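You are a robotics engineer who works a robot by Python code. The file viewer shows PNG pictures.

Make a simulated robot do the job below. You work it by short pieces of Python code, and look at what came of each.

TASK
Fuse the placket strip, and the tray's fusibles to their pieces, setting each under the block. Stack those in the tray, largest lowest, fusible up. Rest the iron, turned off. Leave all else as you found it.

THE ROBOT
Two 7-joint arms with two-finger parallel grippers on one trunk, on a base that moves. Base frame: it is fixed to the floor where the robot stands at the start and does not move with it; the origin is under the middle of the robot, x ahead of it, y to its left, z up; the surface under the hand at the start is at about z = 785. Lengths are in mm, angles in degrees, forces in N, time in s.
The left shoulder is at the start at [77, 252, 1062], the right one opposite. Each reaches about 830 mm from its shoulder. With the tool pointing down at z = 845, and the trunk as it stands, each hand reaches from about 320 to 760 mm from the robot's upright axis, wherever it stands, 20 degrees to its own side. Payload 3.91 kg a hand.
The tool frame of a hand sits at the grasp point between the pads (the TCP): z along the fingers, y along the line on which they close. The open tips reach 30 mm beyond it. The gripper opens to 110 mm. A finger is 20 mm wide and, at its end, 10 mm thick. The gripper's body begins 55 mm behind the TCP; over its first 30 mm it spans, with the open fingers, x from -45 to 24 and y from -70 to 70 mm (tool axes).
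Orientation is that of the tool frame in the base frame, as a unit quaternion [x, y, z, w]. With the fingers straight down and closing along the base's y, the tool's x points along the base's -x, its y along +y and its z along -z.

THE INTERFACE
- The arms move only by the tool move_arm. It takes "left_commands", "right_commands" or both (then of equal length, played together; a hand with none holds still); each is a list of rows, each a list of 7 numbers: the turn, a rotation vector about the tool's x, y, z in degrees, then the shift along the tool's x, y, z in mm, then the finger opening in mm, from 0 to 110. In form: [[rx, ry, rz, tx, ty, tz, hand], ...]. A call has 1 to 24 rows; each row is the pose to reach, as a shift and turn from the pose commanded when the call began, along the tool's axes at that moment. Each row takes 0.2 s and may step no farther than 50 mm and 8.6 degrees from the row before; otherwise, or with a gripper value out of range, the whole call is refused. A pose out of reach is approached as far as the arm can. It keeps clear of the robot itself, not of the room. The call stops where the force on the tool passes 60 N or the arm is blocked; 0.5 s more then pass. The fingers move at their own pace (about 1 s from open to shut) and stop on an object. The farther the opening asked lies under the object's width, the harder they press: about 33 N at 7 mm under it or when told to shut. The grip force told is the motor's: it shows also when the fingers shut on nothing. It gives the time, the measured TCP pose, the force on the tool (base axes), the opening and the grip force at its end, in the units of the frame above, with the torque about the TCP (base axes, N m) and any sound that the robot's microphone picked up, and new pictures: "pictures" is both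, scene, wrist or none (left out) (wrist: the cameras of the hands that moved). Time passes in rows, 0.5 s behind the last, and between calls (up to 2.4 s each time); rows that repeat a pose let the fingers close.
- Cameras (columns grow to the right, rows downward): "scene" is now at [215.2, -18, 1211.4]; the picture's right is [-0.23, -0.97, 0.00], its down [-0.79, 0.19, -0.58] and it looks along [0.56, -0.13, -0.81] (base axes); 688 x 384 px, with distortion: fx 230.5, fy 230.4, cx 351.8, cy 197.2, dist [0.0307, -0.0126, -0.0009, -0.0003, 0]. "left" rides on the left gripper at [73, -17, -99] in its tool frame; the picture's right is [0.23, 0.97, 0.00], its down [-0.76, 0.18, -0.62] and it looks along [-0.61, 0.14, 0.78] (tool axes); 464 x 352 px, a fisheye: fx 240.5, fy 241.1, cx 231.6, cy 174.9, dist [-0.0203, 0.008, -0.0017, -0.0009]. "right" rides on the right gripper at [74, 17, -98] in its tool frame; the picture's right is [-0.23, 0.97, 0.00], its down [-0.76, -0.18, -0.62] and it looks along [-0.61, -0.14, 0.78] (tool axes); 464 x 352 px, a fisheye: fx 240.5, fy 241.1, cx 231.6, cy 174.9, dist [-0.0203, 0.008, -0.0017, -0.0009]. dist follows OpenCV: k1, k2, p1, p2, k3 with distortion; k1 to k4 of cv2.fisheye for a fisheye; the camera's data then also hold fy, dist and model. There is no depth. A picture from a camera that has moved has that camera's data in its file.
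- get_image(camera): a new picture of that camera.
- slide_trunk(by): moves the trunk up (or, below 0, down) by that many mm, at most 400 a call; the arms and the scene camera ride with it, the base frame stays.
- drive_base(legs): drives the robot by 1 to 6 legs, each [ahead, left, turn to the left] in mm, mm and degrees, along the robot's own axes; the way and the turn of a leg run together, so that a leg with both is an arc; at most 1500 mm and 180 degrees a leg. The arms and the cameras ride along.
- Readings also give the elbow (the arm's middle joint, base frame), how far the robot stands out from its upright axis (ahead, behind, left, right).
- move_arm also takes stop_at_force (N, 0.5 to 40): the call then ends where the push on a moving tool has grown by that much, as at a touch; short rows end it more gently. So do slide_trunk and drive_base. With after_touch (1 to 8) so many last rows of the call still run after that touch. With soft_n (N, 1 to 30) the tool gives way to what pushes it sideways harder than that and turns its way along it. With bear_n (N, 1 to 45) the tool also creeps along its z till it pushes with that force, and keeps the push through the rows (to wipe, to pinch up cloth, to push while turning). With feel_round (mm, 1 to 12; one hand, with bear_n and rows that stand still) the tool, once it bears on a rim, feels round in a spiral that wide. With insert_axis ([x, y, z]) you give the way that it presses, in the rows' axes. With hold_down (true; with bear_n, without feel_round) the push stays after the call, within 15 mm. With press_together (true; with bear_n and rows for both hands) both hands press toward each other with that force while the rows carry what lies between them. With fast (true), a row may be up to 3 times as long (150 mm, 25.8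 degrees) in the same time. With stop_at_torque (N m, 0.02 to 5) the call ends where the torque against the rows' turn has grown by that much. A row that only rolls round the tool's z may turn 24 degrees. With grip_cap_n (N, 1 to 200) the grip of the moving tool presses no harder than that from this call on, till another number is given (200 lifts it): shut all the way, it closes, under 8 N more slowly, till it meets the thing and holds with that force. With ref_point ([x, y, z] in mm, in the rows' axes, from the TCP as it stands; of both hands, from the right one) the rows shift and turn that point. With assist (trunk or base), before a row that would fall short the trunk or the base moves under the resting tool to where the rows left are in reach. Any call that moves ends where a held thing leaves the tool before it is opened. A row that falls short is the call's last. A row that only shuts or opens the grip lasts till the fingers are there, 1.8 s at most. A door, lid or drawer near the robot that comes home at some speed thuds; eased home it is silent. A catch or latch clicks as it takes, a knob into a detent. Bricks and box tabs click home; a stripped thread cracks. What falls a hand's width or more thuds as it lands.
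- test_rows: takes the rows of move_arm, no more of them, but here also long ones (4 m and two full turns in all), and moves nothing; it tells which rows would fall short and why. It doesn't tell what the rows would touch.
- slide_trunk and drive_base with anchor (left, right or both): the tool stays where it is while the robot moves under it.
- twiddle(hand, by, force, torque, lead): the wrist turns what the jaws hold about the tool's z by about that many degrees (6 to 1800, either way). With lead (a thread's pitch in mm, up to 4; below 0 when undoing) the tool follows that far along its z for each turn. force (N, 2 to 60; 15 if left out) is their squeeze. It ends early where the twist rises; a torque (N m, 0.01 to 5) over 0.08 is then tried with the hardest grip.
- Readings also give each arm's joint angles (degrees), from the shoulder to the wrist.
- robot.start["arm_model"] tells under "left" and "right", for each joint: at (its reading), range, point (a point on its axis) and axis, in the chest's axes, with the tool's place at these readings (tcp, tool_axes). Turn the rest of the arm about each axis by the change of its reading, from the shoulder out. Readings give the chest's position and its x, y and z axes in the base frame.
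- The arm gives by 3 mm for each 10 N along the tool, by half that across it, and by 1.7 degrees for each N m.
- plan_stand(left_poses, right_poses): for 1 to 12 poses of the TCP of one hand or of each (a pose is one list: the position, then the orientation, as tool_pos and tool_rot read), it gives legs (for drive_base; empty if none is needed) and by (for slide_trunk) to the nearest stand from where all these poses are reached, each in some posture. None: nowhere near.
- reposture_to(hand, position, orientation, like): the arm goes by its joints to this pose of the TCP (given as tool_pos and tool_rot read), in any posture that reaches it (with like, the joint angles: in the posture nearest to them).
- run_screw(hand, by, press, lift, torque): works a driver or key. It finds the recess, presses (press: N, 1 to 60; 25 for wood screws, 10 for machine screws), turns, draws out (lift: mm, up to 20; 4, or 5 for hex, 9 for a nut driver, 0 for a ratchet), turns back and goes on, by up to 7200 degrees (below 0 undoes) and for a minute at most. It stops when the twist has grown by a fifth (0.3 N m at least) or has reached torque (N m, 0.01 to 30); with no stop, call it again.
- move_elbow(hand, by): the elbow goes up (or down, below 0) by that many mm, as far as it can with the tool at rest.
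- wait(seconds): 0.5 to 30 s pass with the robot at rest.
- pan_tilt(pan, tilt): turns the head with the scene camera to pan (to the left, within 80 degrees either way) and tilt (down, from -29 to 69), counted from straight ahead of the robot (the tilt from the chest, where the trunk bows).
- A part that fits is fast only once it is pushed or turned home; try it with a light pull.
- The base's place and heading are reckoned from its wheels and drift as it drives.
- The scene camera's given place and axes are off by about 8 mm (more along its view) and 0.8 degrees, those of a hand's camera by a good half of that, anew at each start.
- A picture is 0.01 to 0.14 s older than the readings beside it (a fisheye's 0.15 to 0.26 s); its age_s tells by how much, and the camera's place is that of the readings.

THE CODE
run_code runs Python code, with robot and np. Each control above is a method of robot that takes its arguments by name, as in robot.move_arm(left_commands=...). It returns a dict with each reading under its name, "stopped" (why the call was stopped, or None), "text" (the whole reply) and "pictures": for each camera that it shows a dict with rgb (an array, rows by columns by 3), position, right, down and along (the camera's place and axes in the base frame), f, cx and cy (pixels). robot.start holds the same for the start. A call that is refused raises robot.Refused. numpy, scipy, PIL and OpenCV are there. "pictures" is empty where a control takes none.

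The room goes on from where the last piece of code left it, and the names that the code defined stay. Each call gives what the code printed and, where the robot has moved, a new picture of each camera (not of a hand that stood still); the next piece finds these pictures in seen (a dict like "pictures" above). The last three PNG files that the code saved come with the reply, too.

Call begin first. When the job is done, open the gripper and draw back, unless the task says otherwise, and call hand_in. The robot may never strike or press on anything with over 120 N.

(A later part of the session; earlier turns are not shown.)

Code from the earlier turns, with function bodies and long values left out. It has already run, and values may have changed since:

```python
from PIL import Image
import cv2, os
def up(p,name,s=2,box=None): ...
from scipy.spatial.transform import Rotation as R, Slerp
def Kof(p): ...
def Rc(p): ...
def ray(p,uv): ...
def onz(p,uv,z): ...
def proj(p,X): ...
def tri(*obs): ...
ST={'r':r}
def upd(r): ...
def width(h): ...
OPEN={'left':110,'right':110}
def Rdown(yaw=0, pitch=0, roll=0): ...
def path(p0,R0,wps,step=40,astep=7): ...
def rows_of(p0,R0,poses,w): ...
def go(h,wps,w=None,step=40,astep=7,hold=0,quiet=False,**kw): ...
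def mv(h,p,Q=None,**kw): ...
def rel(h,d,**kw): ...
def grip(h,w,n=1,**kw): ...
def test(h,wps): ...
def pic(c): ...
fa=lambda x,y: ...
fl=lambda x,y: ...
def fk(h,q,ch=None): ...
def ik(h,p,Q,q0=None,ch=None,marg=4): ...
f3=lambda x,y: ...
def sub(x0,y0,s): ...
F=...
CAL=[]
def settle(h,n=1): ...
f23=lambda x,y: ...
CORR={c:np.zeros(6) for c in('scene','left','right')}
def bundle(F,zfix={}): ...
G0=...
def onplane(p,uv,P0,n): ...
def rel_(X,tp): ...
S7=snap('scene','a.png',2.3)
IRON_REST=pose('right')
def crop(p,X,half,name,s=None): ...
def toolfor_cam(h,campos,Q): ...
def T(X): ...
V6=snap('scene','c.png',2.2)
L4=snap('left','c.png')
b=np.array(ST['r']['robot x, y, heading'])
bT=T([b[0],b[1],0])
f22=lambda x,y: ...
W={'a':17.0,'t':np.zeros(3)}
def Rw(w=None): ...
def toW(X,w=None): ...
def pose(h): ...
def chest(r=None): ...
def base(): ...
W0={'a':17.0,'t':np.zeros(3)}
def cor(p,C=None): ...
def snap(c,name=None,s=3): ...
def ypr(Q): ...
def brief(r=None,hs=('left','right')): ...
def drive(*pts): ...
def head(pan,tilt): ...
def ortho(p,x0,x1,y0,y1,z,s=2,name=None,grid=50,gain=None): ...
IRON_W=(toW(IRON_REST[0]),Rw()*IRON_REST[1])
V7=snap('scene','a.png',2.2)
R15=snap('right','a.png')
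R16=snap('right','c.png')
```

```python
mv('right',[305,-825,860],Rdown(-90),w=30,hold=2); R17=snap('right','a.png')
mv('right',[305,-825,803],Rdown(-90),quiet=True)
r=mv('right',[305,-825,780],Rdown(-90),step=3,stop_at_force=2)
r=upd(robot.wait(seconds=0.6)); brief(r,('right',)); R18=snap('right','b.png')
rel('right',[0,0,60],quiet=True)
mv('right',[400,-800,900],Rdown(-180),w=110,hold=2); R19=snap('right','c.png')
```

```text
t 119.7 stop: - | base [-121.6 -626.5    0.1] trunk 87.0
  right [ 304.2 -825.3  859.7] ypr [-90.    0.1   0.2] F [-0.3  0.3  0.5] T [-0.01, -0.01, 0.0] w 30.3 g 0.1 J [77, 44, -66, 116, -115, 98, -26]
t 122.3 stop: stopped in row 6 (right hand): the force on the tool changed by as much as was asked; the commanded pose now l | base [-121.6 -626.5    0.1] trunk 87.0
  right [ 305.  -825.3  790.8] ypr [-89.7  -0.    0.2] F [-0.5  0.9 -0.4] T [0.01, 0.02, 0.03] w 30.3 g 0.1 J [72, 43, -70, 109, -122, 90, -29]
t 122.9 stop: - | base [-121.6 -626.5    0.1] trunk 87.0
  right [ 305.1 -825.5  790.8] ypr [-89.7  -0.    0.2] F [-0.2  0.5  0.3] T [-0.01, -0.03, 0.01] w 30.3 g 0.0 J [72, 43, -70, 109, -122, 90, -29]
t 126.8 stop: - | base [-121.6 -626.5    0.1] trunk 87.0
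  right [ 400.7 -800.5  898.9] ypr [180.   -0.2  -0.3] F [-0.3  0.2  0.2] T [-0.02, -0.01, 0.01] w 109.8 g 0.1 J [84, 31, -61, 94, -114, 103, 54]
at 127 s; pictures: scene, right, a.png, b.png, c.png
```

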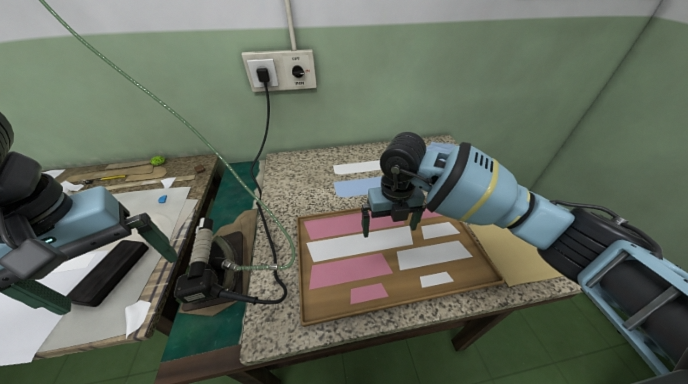

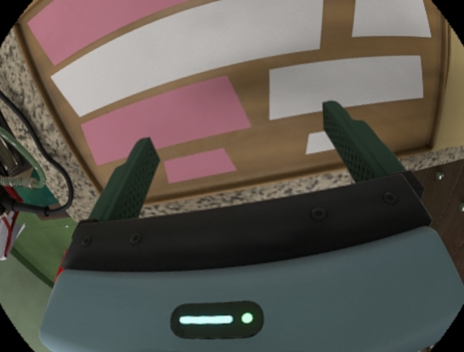

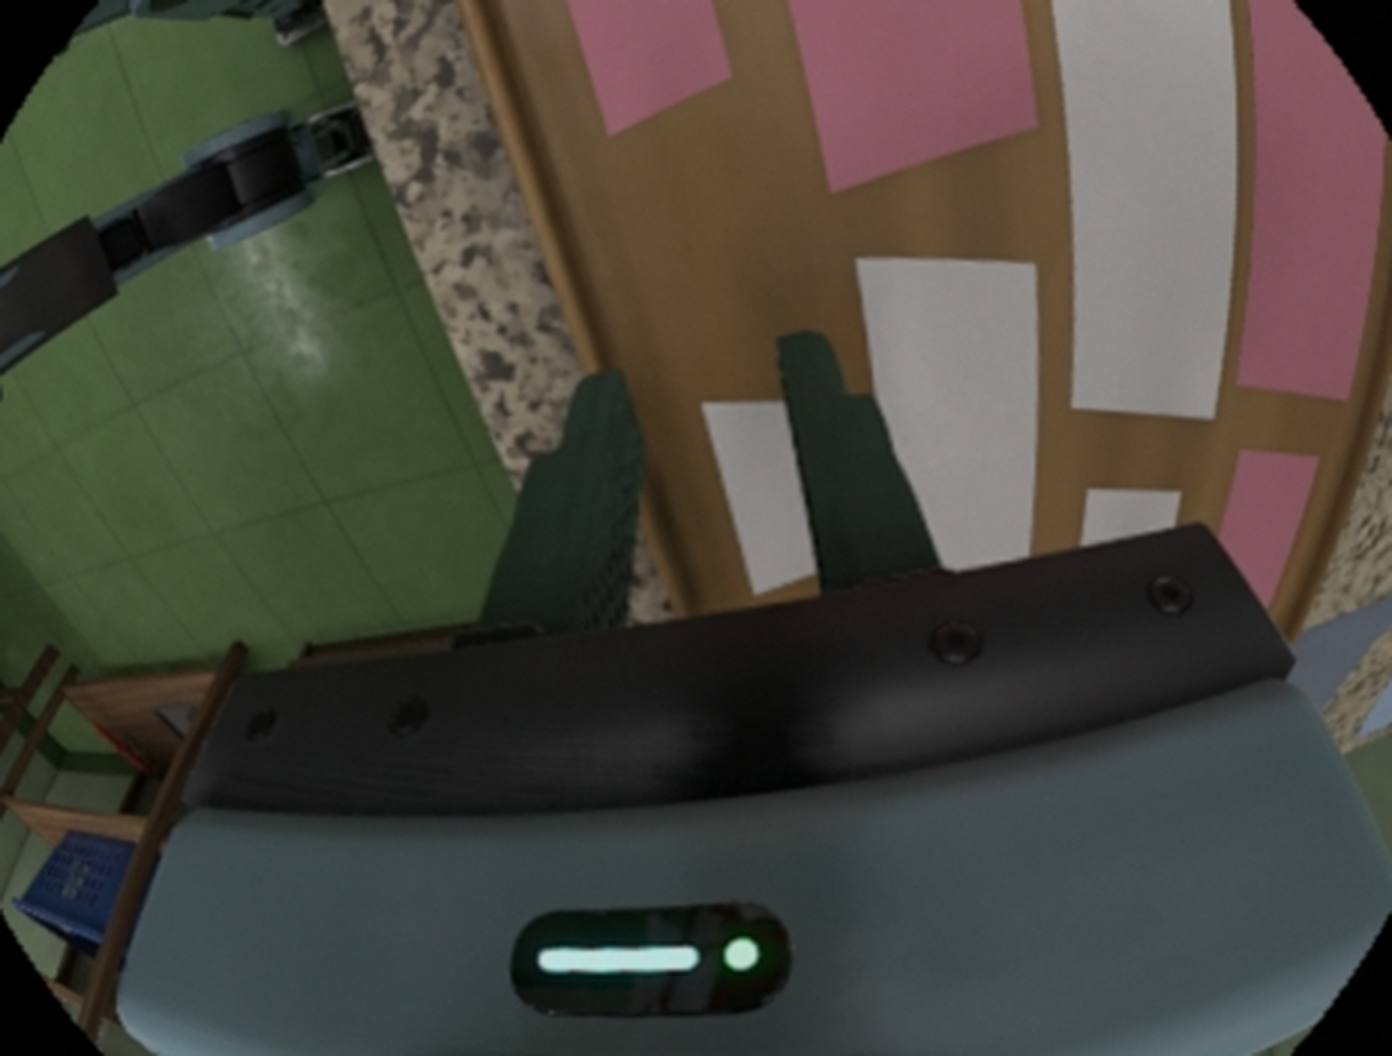

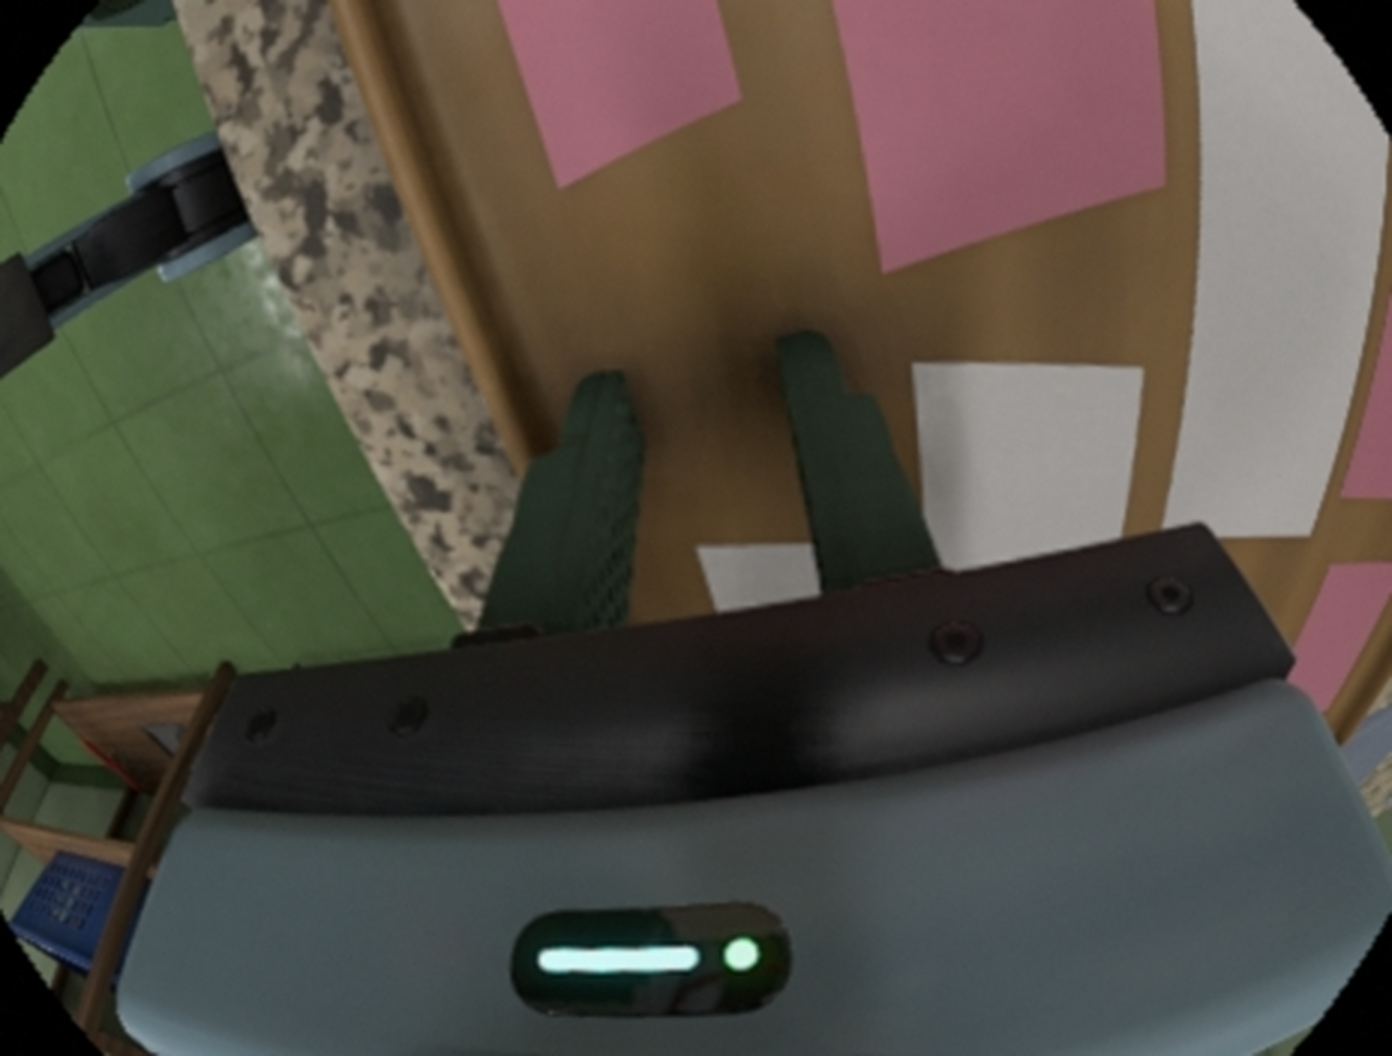

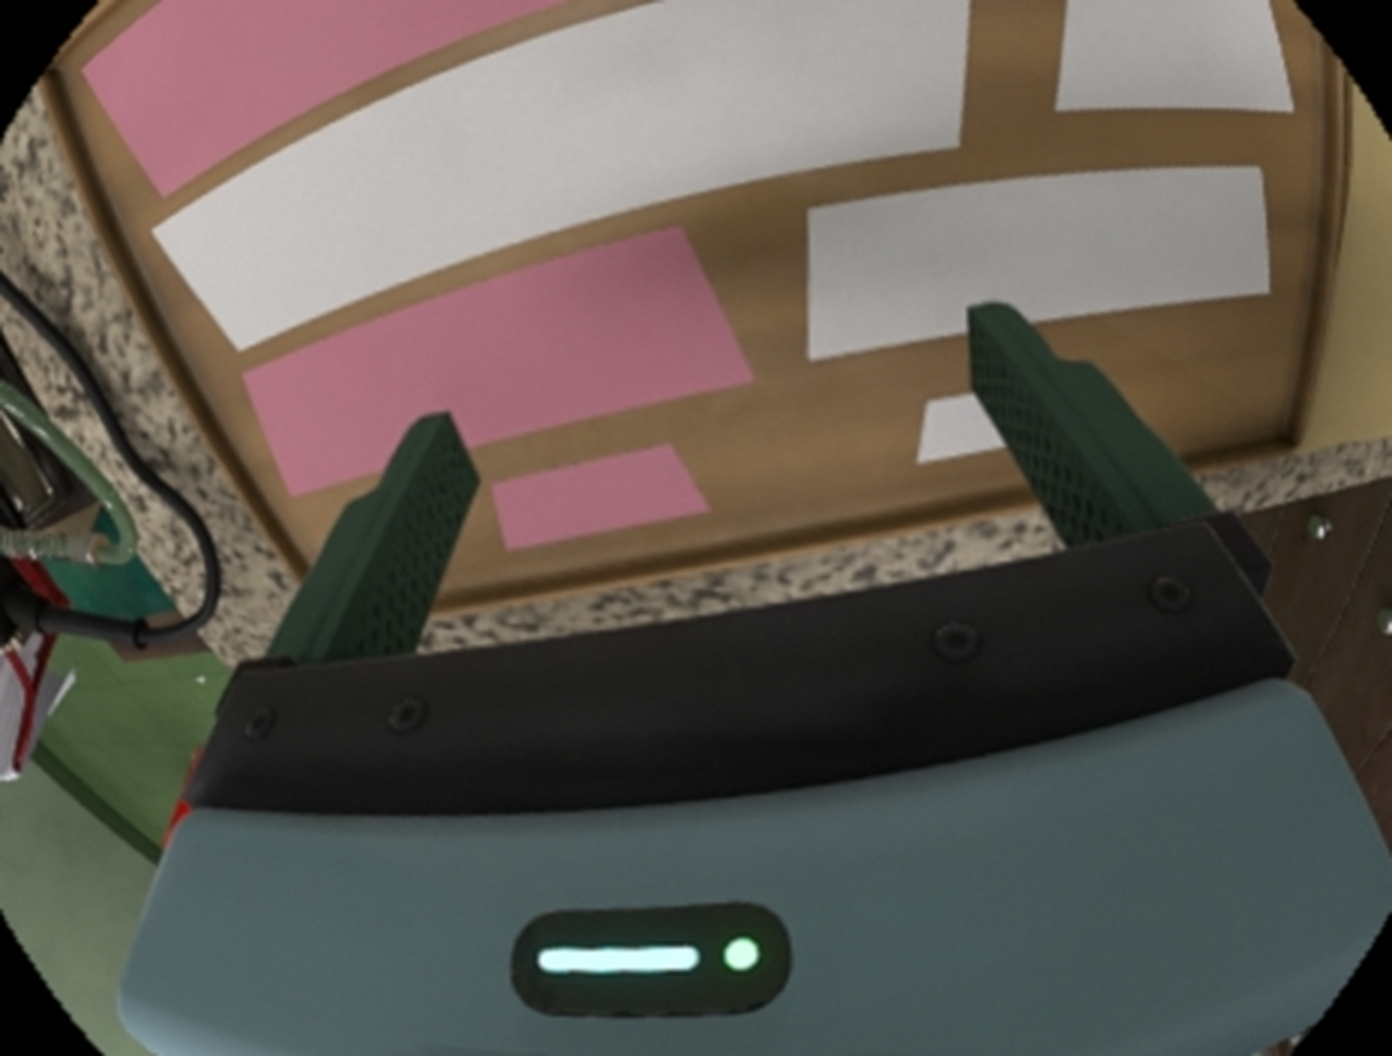

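```python
oo=lambda x,y:(700-y/2,-450-x/2)
PC={'P1':[(254,267),(917,252),(883,402),(293,420)],'F1':[(264,438),(912,422),(883,559),(302,575)],
 'P2':[(292,593),(685,583),(711,712),(271,722)],'F2':[(772,590),(1157,578),(1179,692),(753,704)],
 'P3':[(970,269),(1171,264),(1197,377),(948,383)],'F3':[(981,438),(1169,434),(1195,531),(959,537)],
 'P4':[(477,757),(637,753),(654,826),(462,830)],'F4':[(844,755),(994,752),(1007,809),(832,814)]}
PC={k:np.array([list(oo(*c))+[761] for c in v]) for k,v in PC.items()}
def handmask(p):
    # true where the picture shows the room, not the own gripper
    m=np.ones((352,464),bool); yy,xx=np.mgrid[:352,:464]
    if p['cam']=='right': m&=yy<(222-(xx-80)*0.145-4)
    else: m&=yy<(196+(xx-65)*0.135-4)
    m&=np.hypot(xx-231.6,yy-174.9)<258
    a=p['rgb'].astype(int); g=((a[...,1]>a[...,0]+4)&(a.max(2)<100)).astype(np.uint8)
    return m&(cv2.dilate(g,np.ones((7,7),np.uint8))==0)
F2={}
for k,v in PC.items():
    for i,Xc in enumerate(v):
        ob=[]
        for p in (R15,R16,R17,R18,R19,V7):
            uv=proj(cor(p),Xc)[0]; hh,ww=p['rgb'].shape[:2]
            if not(6<uv[0]<ww-6 and 6<uv[1]<hh-6): continue
            if p['cam']!='scene' and not handmask(p)[int(uv[1])-3:int(uv[1])+4,int(uv[0])-3:int(uv[0])+4].all(): continue
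            gch=np.ascontiguousarray(p['rgb'][...,2]).astype(np.float32)
            c=cv2.cornerSubPix(gch,np.float32(uv).reshape(1,1,2).copy(),(4,4),(-1,-1),(3,50,0.001))[0,0]
            if 0<np.linalg.norm(c-uv)<4: ob.append((p,c.astype(float)))
        if len(ob)>=2: F2[k+'_%d'%i]=ob
FF=dict(F); FF.update(F2)
X=bundle(FF,{k:(761,0.7) for k in F2})
```

```text
scene [0.87, -0.09, 0.14, 6.4, 1.73, 8.17]
left [0.04, 0.11, 0.63, 0.28, 1.62, 0.26]
right [-0.18, -0.08, -0.41, -2.4, 6.3, 0.53]
card near [ 333.9 -352.5  727.3] [0.4, 0.1, 0.2, 0.1, 0.5]
card notch [ 630.2 -349.1  729.4] [0.4, 0.2, 0.2, 0.5]
card c2 [ 619.5 -312.7  728.5] [0.5, 0.2, 0.1, 0.6, 0.3]
card c3 [ 684.9 -381.9  724.7] [0.1, 0.0, 0.1]
scratch [ 505.5 -355.7  737.2] [1.2, 0.4, 0.7, 0.8, 0.2]
rest far right [ 582.1 -379.6  736.7] [0.3, 0.2, 0.4]
rest near right [ 367.3 -416.8  724.3] [0.9, 1.4, 0.3]
spot [ 540.  -190.7  785.1] [0.3, 0.2, 0.4, 0.4, 0.1]
scrap1 [ 377.3 -210.3  787.4] [0.4, 0.6, 0.5, 0.4, 0.7, 0.3]
scrap2 [ 359.8 -188.4  785.7] [1.0, 0.4, 0.2, 0.4, 0.9]
st1 [ 410.7 -253.8  783.1] [0.2, 0.3, 0.1, 0.2, 0.7, 0.1]
st2 [ 478.8 -254.3  782.4] [0.2, 0.1, 0.1, 0.2, 0.5, 0.3]
st3 [ 546.3 -254.1  783.1] [0.6, 0.4, 0.3, 0.4, 0.6, 0.5]
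cloth corner [540.4 -67.4 786.4] [0.2, 0.1, 0.2, 0.1, 0.4, 0.7]
screw1 [503.9  26.1 899.2] [0.0, 0.1, 0.1]
screw2 [546.3  25.1 898.3] [0.2, 0.3, 0.1]
dial [504.2 125.  850.2] [0.2, 0.2, 0.1]
mark [504.5 144.3 836.9] [0.2, 0.3, 0.1]
lamp [489.4  38.1 874.5] [0.9, 0.5, 0.4, 0.4]
tip [530.2 241.7 794.3] [0.0, 0.1, 0.9, 0.7]
strip fr [535.7 -40.5 787.6] [1.0, 0.6]
strip nr [493.5 -39.3 787.5] [0.7, 0.5, 0.3, 0.1]
pinkA [ 562.8 -583.7  759.9] [0.3, 0.2, 0.9, 0.4]
pinkB [ 489.7 -602.3  760.4] [1.4, 0.2, 0.6, 0.5, 0.4]
whiteA [ 478.9 -589.4  759.9] [0.5, 0.1, 0.2, 0.3, 0.7]
whiteB [ 412.2 -605.9  759.6] [1.2, 0.3, 0.1, 0.6]
pinkC [ 402.4 -599.2  761.7] [0.4, 0.5]
pinkD [ 338.1 -589.7  759.4] [0.3, 0.4]
pinkE [ 404.9 -794.9  761. ] [0.0, 0.0]
P1_0 [ 564.5 -577.5  761. ] [0.1, 0.2]
P1_1 [ 571.4 -907.5  761. ] [0.1, 0.2]
P1_2 [ 497.1 -890.6  761. ] [0.1, 0.1]
P1_3 [ 489.7 -597.6  760.9] [0.3, 0.6, 0.3]
F1_0 [ 480.6 -582.8  760.8] [0.3, 0.3, 0.2]
F1_1 [ 487.2 -905.7  761. ] [0.2, 0.5]
F1_2 [ 420.3 -890.7  761.1] [0.9, 0.4, 0.7, 0.8, 3.6]
F1_3 [ 413.8 -600.9  760.9] [0.1, 0.6, 0.9]
P2_0 [ 403.8 -596.9  761.4] [0.3, 0.8, 3.3]
P2_1 [ 408.1 -791.9  760.7] [0.1, 0.9, 0.3, 0.2, 3.1]
P2_2 [ 343.7 -805.   761.1] [0.7, 1.3, 0.2, 0.8, 0.1]
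P2_3 [ 339.3 -585.2  761. ] [0.1, 0.1]
F2_0 [ 405.2 -835.6  760.5] [0.4, 0.9, 0.8, 0.5, 0.3]
F2_1 [  409.8 -1026.4   761. ] [0.3, 0.2, 0.3]
F2_2 [  353.2 -1037.7   761.1] [0.4, 0.5, 0.3, 0.1]
F2_3 [ 348.1 -825.9  760.9] [0.6, 1.4, 0.5, 0.7, 0.1]
P3_0 [ 562.1 -936.5  760.9] [0.3, 0.8]
P3_2 [  509.9 -1047.4   761.2] [0.5, 2.1]
P3_3 [ 506.9 -923.6  761. ] [0.1, 0.3]
F3_0 [ 478.3 -940.   761. ] [0.1, 0.3, 0.2]
F3_1 [  480.7 -1033.    761.1] [0.2, 0.5]
F3_2 [  434.3 -1046.3   760.9] [0.5, 0.5, 0.3]
F3_3 [ 431.2 -928.7  761.1] [0.9, 0.3, 0.5, 0.7, 0.1]
P4_0 [ 322.2 -686.5  760.5] [0.4, 1.7, 0.9]
P4_1 [ 323.2 -767.2  761.3] [0.7, 1.4, 0.0, 0.4, 0.2]
P4_2 [ 287.8 -775.9  761.3] [0.7, 1.6, 0.2, 0.4, 0.2]
P4_3 [ 285.9 -681.2  760.9] [0.1, 0.2]
F4_0 [ 322.1 -870.1  761. ] [0.4, 0.6, 0.4]
F4_1 [ 323.6 -944.3  761.4] [0.4, 0.6, 0.2]
F4_2 [ 295.9 -951.1  761. ] [0.1, 0.3]
F4_3 [ 293.6 -864.5  761. ] [0.6, 1.4, 0.4, 0.5, 0.5]
at 127 s; pictures: none, as the robot has not moved
```

```python
ZT=760.5
mv('right',[305,-728,850],Rdown(0),w=26,quiet=True)
mv('right',[305,-728,796],Rdown(0),hold=1)
r=upd(robot.move_arm(right_commands=[[0,0,0,0,0,0,26]]*5,bear_n=4)); brief(r,('right',)); snap('right','a.png')
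OPEN['right']=0
r=upd(robot.move_arm(right_commands=[[0,0,0,0,0,0,0]]*3,bear_n=4)); brief(r,('right',)); snap('right','b.png')
rel('right',[0,0,30],step=8,hold=2); snap('right','c.png')
```

```text
t 131.6 stop: - | base [-121.6 -626.5    0.1] trunk 87.0
  right [ 341.3 -752.6  863.5] ypr [62.5  0.3  0.1] F [ 0.9 -0.8 -0.2] T [0.01, 0.0, 0.0] w 25.5 g 0.1 J [66, 21, -47, 104, -132, 115, 173]
  * right hand out of reach, approached as far as the arm can row 1 (row 1: joint 6, 7 at its end (1 is at the shoulder); short by 7.0 mm and 6.0 degrees)
t 132.9 stop: - | base [-121.6 -626.5    0.1] trunk 87.0
  right [ 341.9 -752.8  856.2] ypr [62.5  0.2  0.2] F [ 0.3  0.1 -0.3] T [0.01, -0.04, 0.01] w 25.5 g 0.1 J [65, 21, -47, 104, -133, 114, 172]
t 134.0 stop: - | base [-121.6 -626.5    0.1] trunk 87.0
  right [ 341.6 -753.1  852.3] ypr [62.5  0.2  0.2] F [0.1 0.1 0.3] T [-0.02, 0.02, 0.02] w 0.0 g 25.8 J [65, 21, -47, 104, -133, 114, 172]
t 134.8 stop: - | base [-121.6 -626.5    0.1] trunk 87.0
  right [ 340.8 -753.6  866.2] ypr [62.5  0.5  0.3] F [ 0.3 -0.   0.2] T [0.04, 0.02, -0.02] w 0.0 g 25.8 J [65, 21, -46, 105, -132, 115, 173]
  * right hand out of reach, approached as far as the arm can row 3 (row 3: joint 6, 7 at its end (1 is at the shoulder); short by 9.0 mm and 0.0 degrees)
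at 135 s; pictures: scene, right, a.png, b.png, c.png
```

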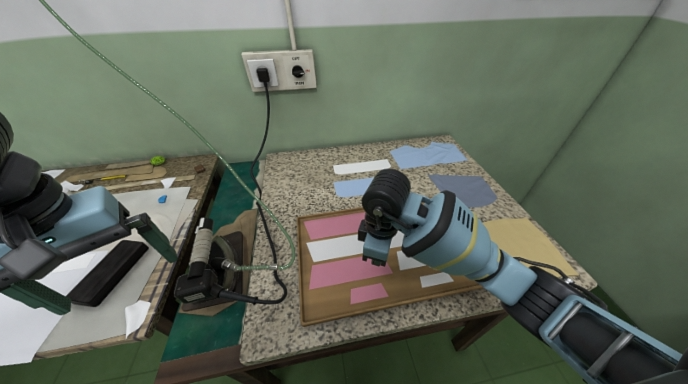

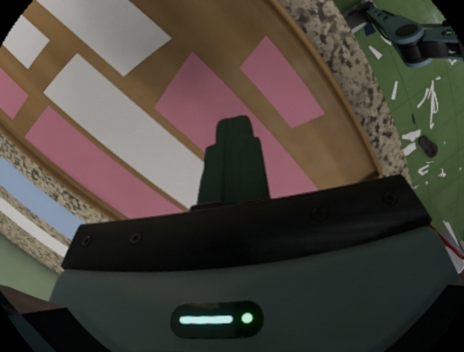

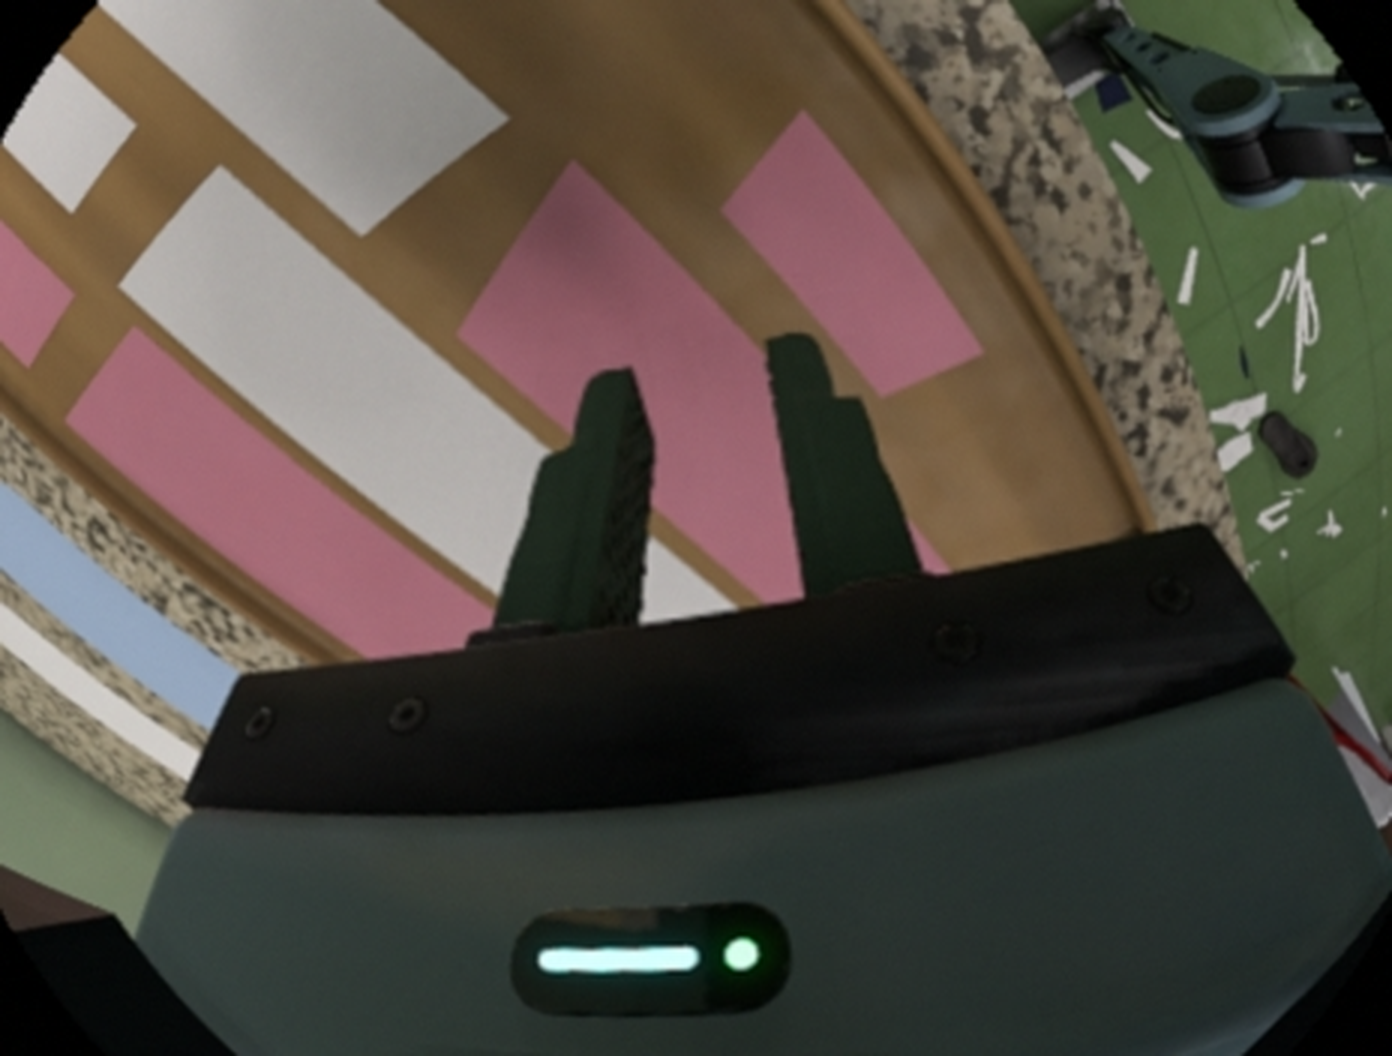

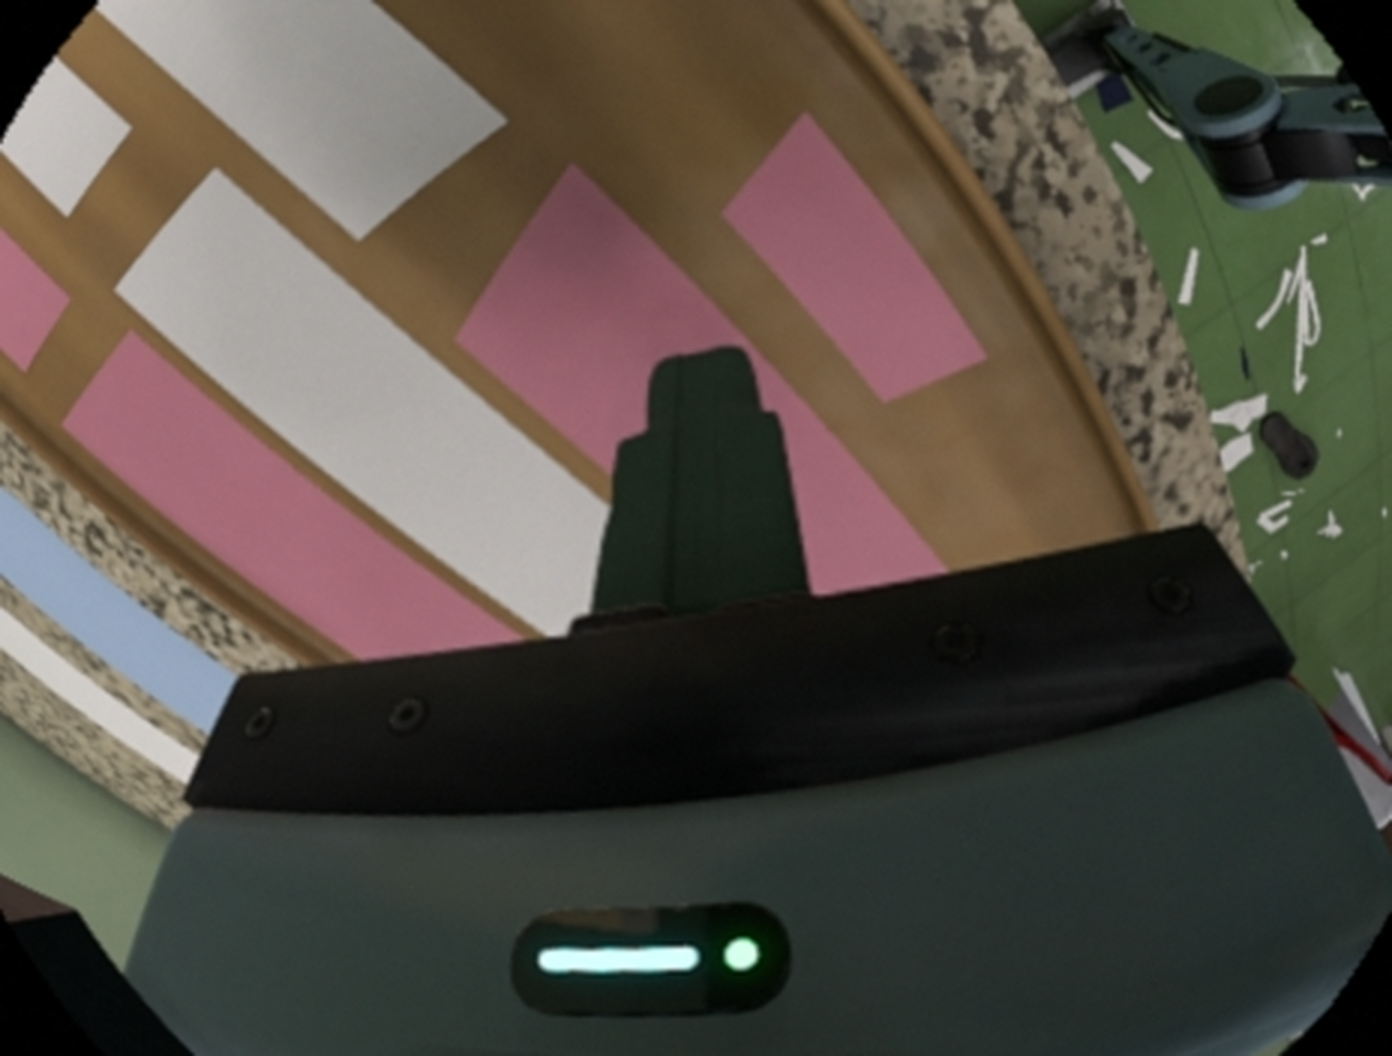

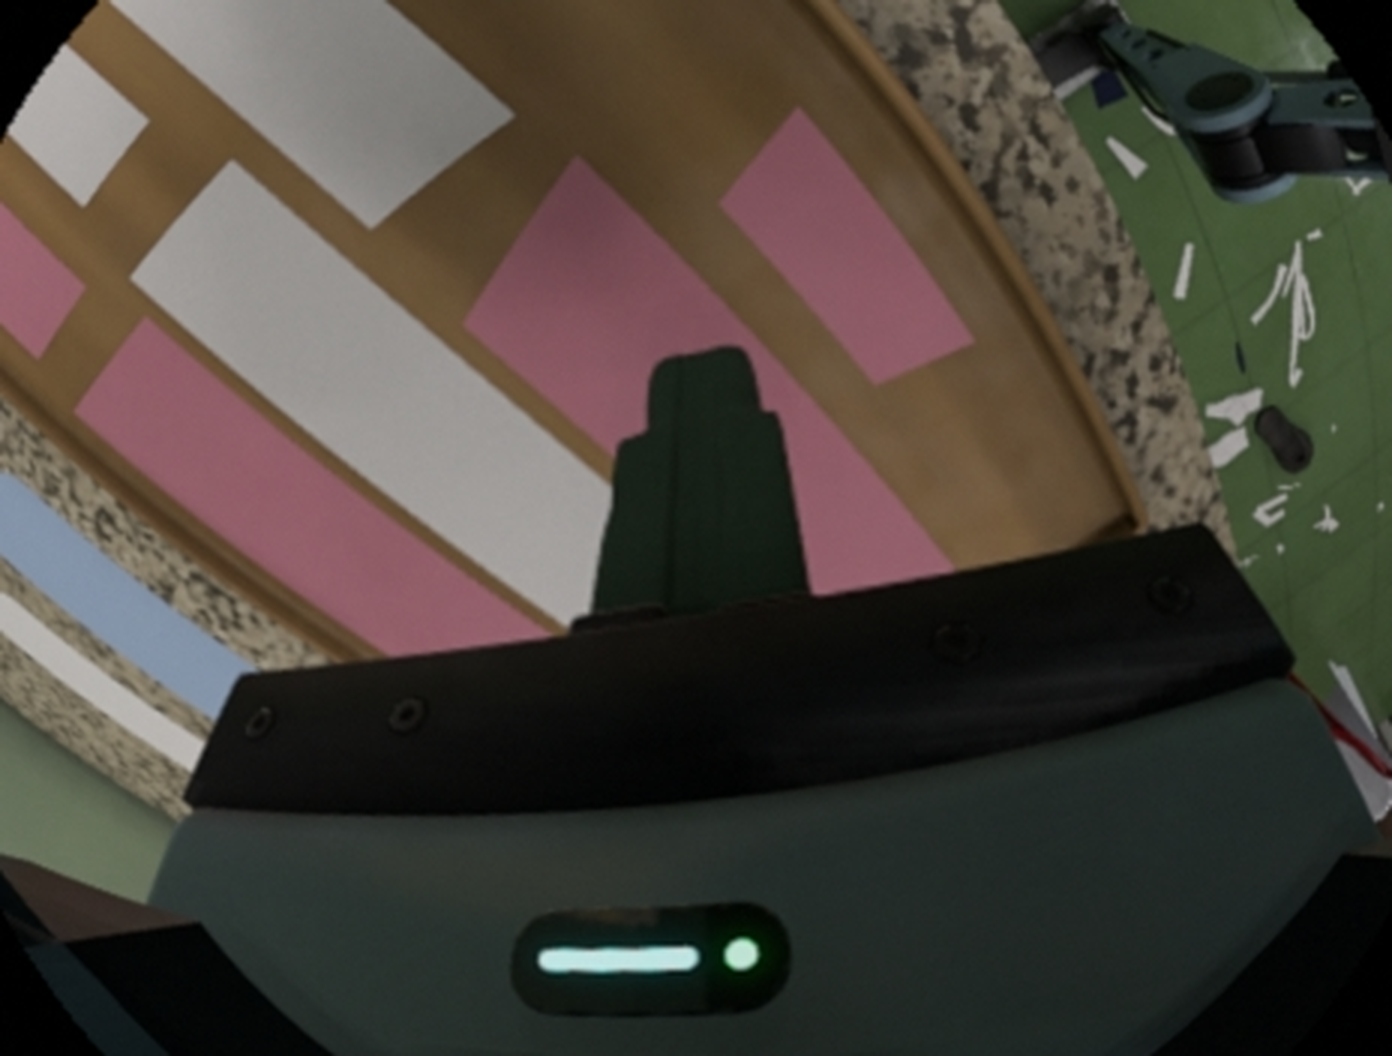

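```python
class Short(Exception): pass
def fell(r): return [k+': '+str(r[k]) for k in r if 'out of reach' in k]
def go(h,wps,w=None,step=40,astep=7,hold=0,quiet=False,ok=False,**kw):
    if w is not None: OPEN[h]=w
    p0,R0_=pose(h); Qp=R0_
    for _,Qn in wps:
        if Qn is not None:
            assert (Qp.inv()*Qn).magnitude()<np.radians(125),'split the turn'; Qp=Qn
    ps=path(p0,R0_,wps,step,astep); ps+= [ps[-1]]*hold
    pics=kw.pop('pictures',None)
    while ps:
        ch,ps=ps[:24],ps[24:]
        a={h+'_commands':rows_of(p0,R0_,ch,OPEN[h])}
        if pics and not ps: a['pictures']=pics
        r=upd(robot.move_arm(**a,**kw))
        if r['stopped']: break
        if fell(r) and not ok and np.linalg.norm(pose(h)[0]-ch[-1][0])>6: brief(r,(h,)); raise Short(str(fell(r)))
        p0,R0_=ch[-1]
    if not quiet or r['stopped']: brief(r,(h,))
    if r['stopped'] and 'stop_at_force' not in kw and 'stop_at_torque' not in kw and not ok: raise Short(r['stopped'])
    return r
go('right',[([380,-800,870],Rdown(120)),([380,-830,870],Rdown(-150)),([370,-830,870],Rdown(-70)),([340,-800,860],Rdown(0))],w=26,astep=8)
r=upd(robot.move_elbow(hand='right',by=80)); brief(r,('right',))
mv('right',[305,-728,830],Rdown(0),hold=1)
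```

```text
t 143.7 stop: - | base [-121.6 -626.5    0.1] trunk 87.0
  right [ 341.  -798.1  861. ] ypr [ 0.6  0.5 -0. ] F [-0.  -0.6  0. ] T [0.02, -0.02, 0.03] w 26.0 g 0.1 J [94, 40, -86, 107, -107, 86, -114]
t 145.0 stop: - | base [-121.6 -626.5    0.1] trunk 87.0
  right [ 340.9 -798.3  861.1] ypr [ 0.3  0.5 -0. ] F [-0.  -0.3 -0.4] T [0.02, 0.01, 0.03] w 26.0 g 0.1 J [114, 38, -111, 107, -96, 70, -110]
t 146.1 stop: - | base [-121.6 -626.5    0.1] trunk 87.0
  right [ 307.4 -727.6  827.8] ypr [-0.2 -0.1 -0. ] F [ 0.3  0.1 -0.1] T [0.01, 0.01, 0.03] w 26.0 g 0.0 J [109, 28, -110, 107, -101, 70, -98]
at 146 s; pictures: scene, right
```

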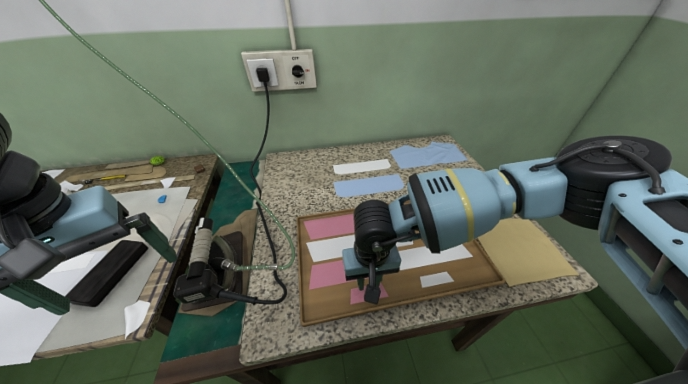

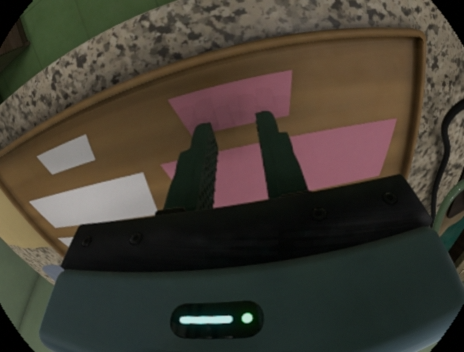

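```python
def fine(h,p,Q,tol=0.6,n=3):
    for i in range(n):
        mv(h,p,Q,hold=1,quiet=True)
        e=np.linalg.norm(pose(h)[0]-np.array(p)); a=np.degrees((pose(h)[1].inv()*Q).magnitude())
        if e<tol and a<0.35: break
    brief(None,(h,))
def bear(h,w,n,N,**kw):
    OPEN[h]=w; r=upd(robot.move_arm(**{h+'_commands':[[0,0,0,0,0,0,w]]*n},bear_n=N,**kw)); brief(r,(h,)); return r
fine('right',[305,-728,796],Rdown(0))
bear('right',26,6,4); snap('right','a.png')
bear('right',0,3,4); snap('right','b.png')
rel('right',[0,0,30],step=8,hold=2); snap('right','c.png')
```

```text
t 148.1 stop: - | base [-121.6 -626.5    0.1] trunk 87.0
  right [ 306.8 -726.9  797.4] ypr [-0.1  0.  -0.1] F [-0.2 -0.4  0.6] T [0.01, 0.03, -0.01] w 26.0 g 0.0 J [107, 26, -113, 105, -104, 67, -97]
t 149.4 stop: - | base [-121.6 -626.5    0.1] trunk 87.0
  right [ 306.  -726.2  790.4] ypr [-0.1  0.1  0. ] F [-0.2 -0.2  1.3] T [-0.02, 0.01, 0.01] w 26.0 g 0.0 J [106, 26, -113, 104, -104, 66, -97]
t 151.3 stop: - | base [-121.6 -626.5    0.1] trunk 87.0
  right [ 306.1 -726.2  790.4] ypr [-0.1  0.2  0. ] F [-0.5 -0.4  4. ] T [-0.04, 0.01, 0.01] w 1.9 g 33.0 J [106, 26, -113, 104, -105, 66, -97]
t 152.6 stop: - | base [-121.6 -626.5    0.1] trunk 87.0
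  right [ 305.1 -726.7  819.6] ypr [-0.1  0.1  0. ] F [-0.1 -0.1 -0.1] T [-0.02, -0.01, -0.01] w 1.9 g 32.8 J [109, 27, -111, 107, -102, 69, -97]
at 153 s; pictures: scene, right, a.png, b.png, c.png
```

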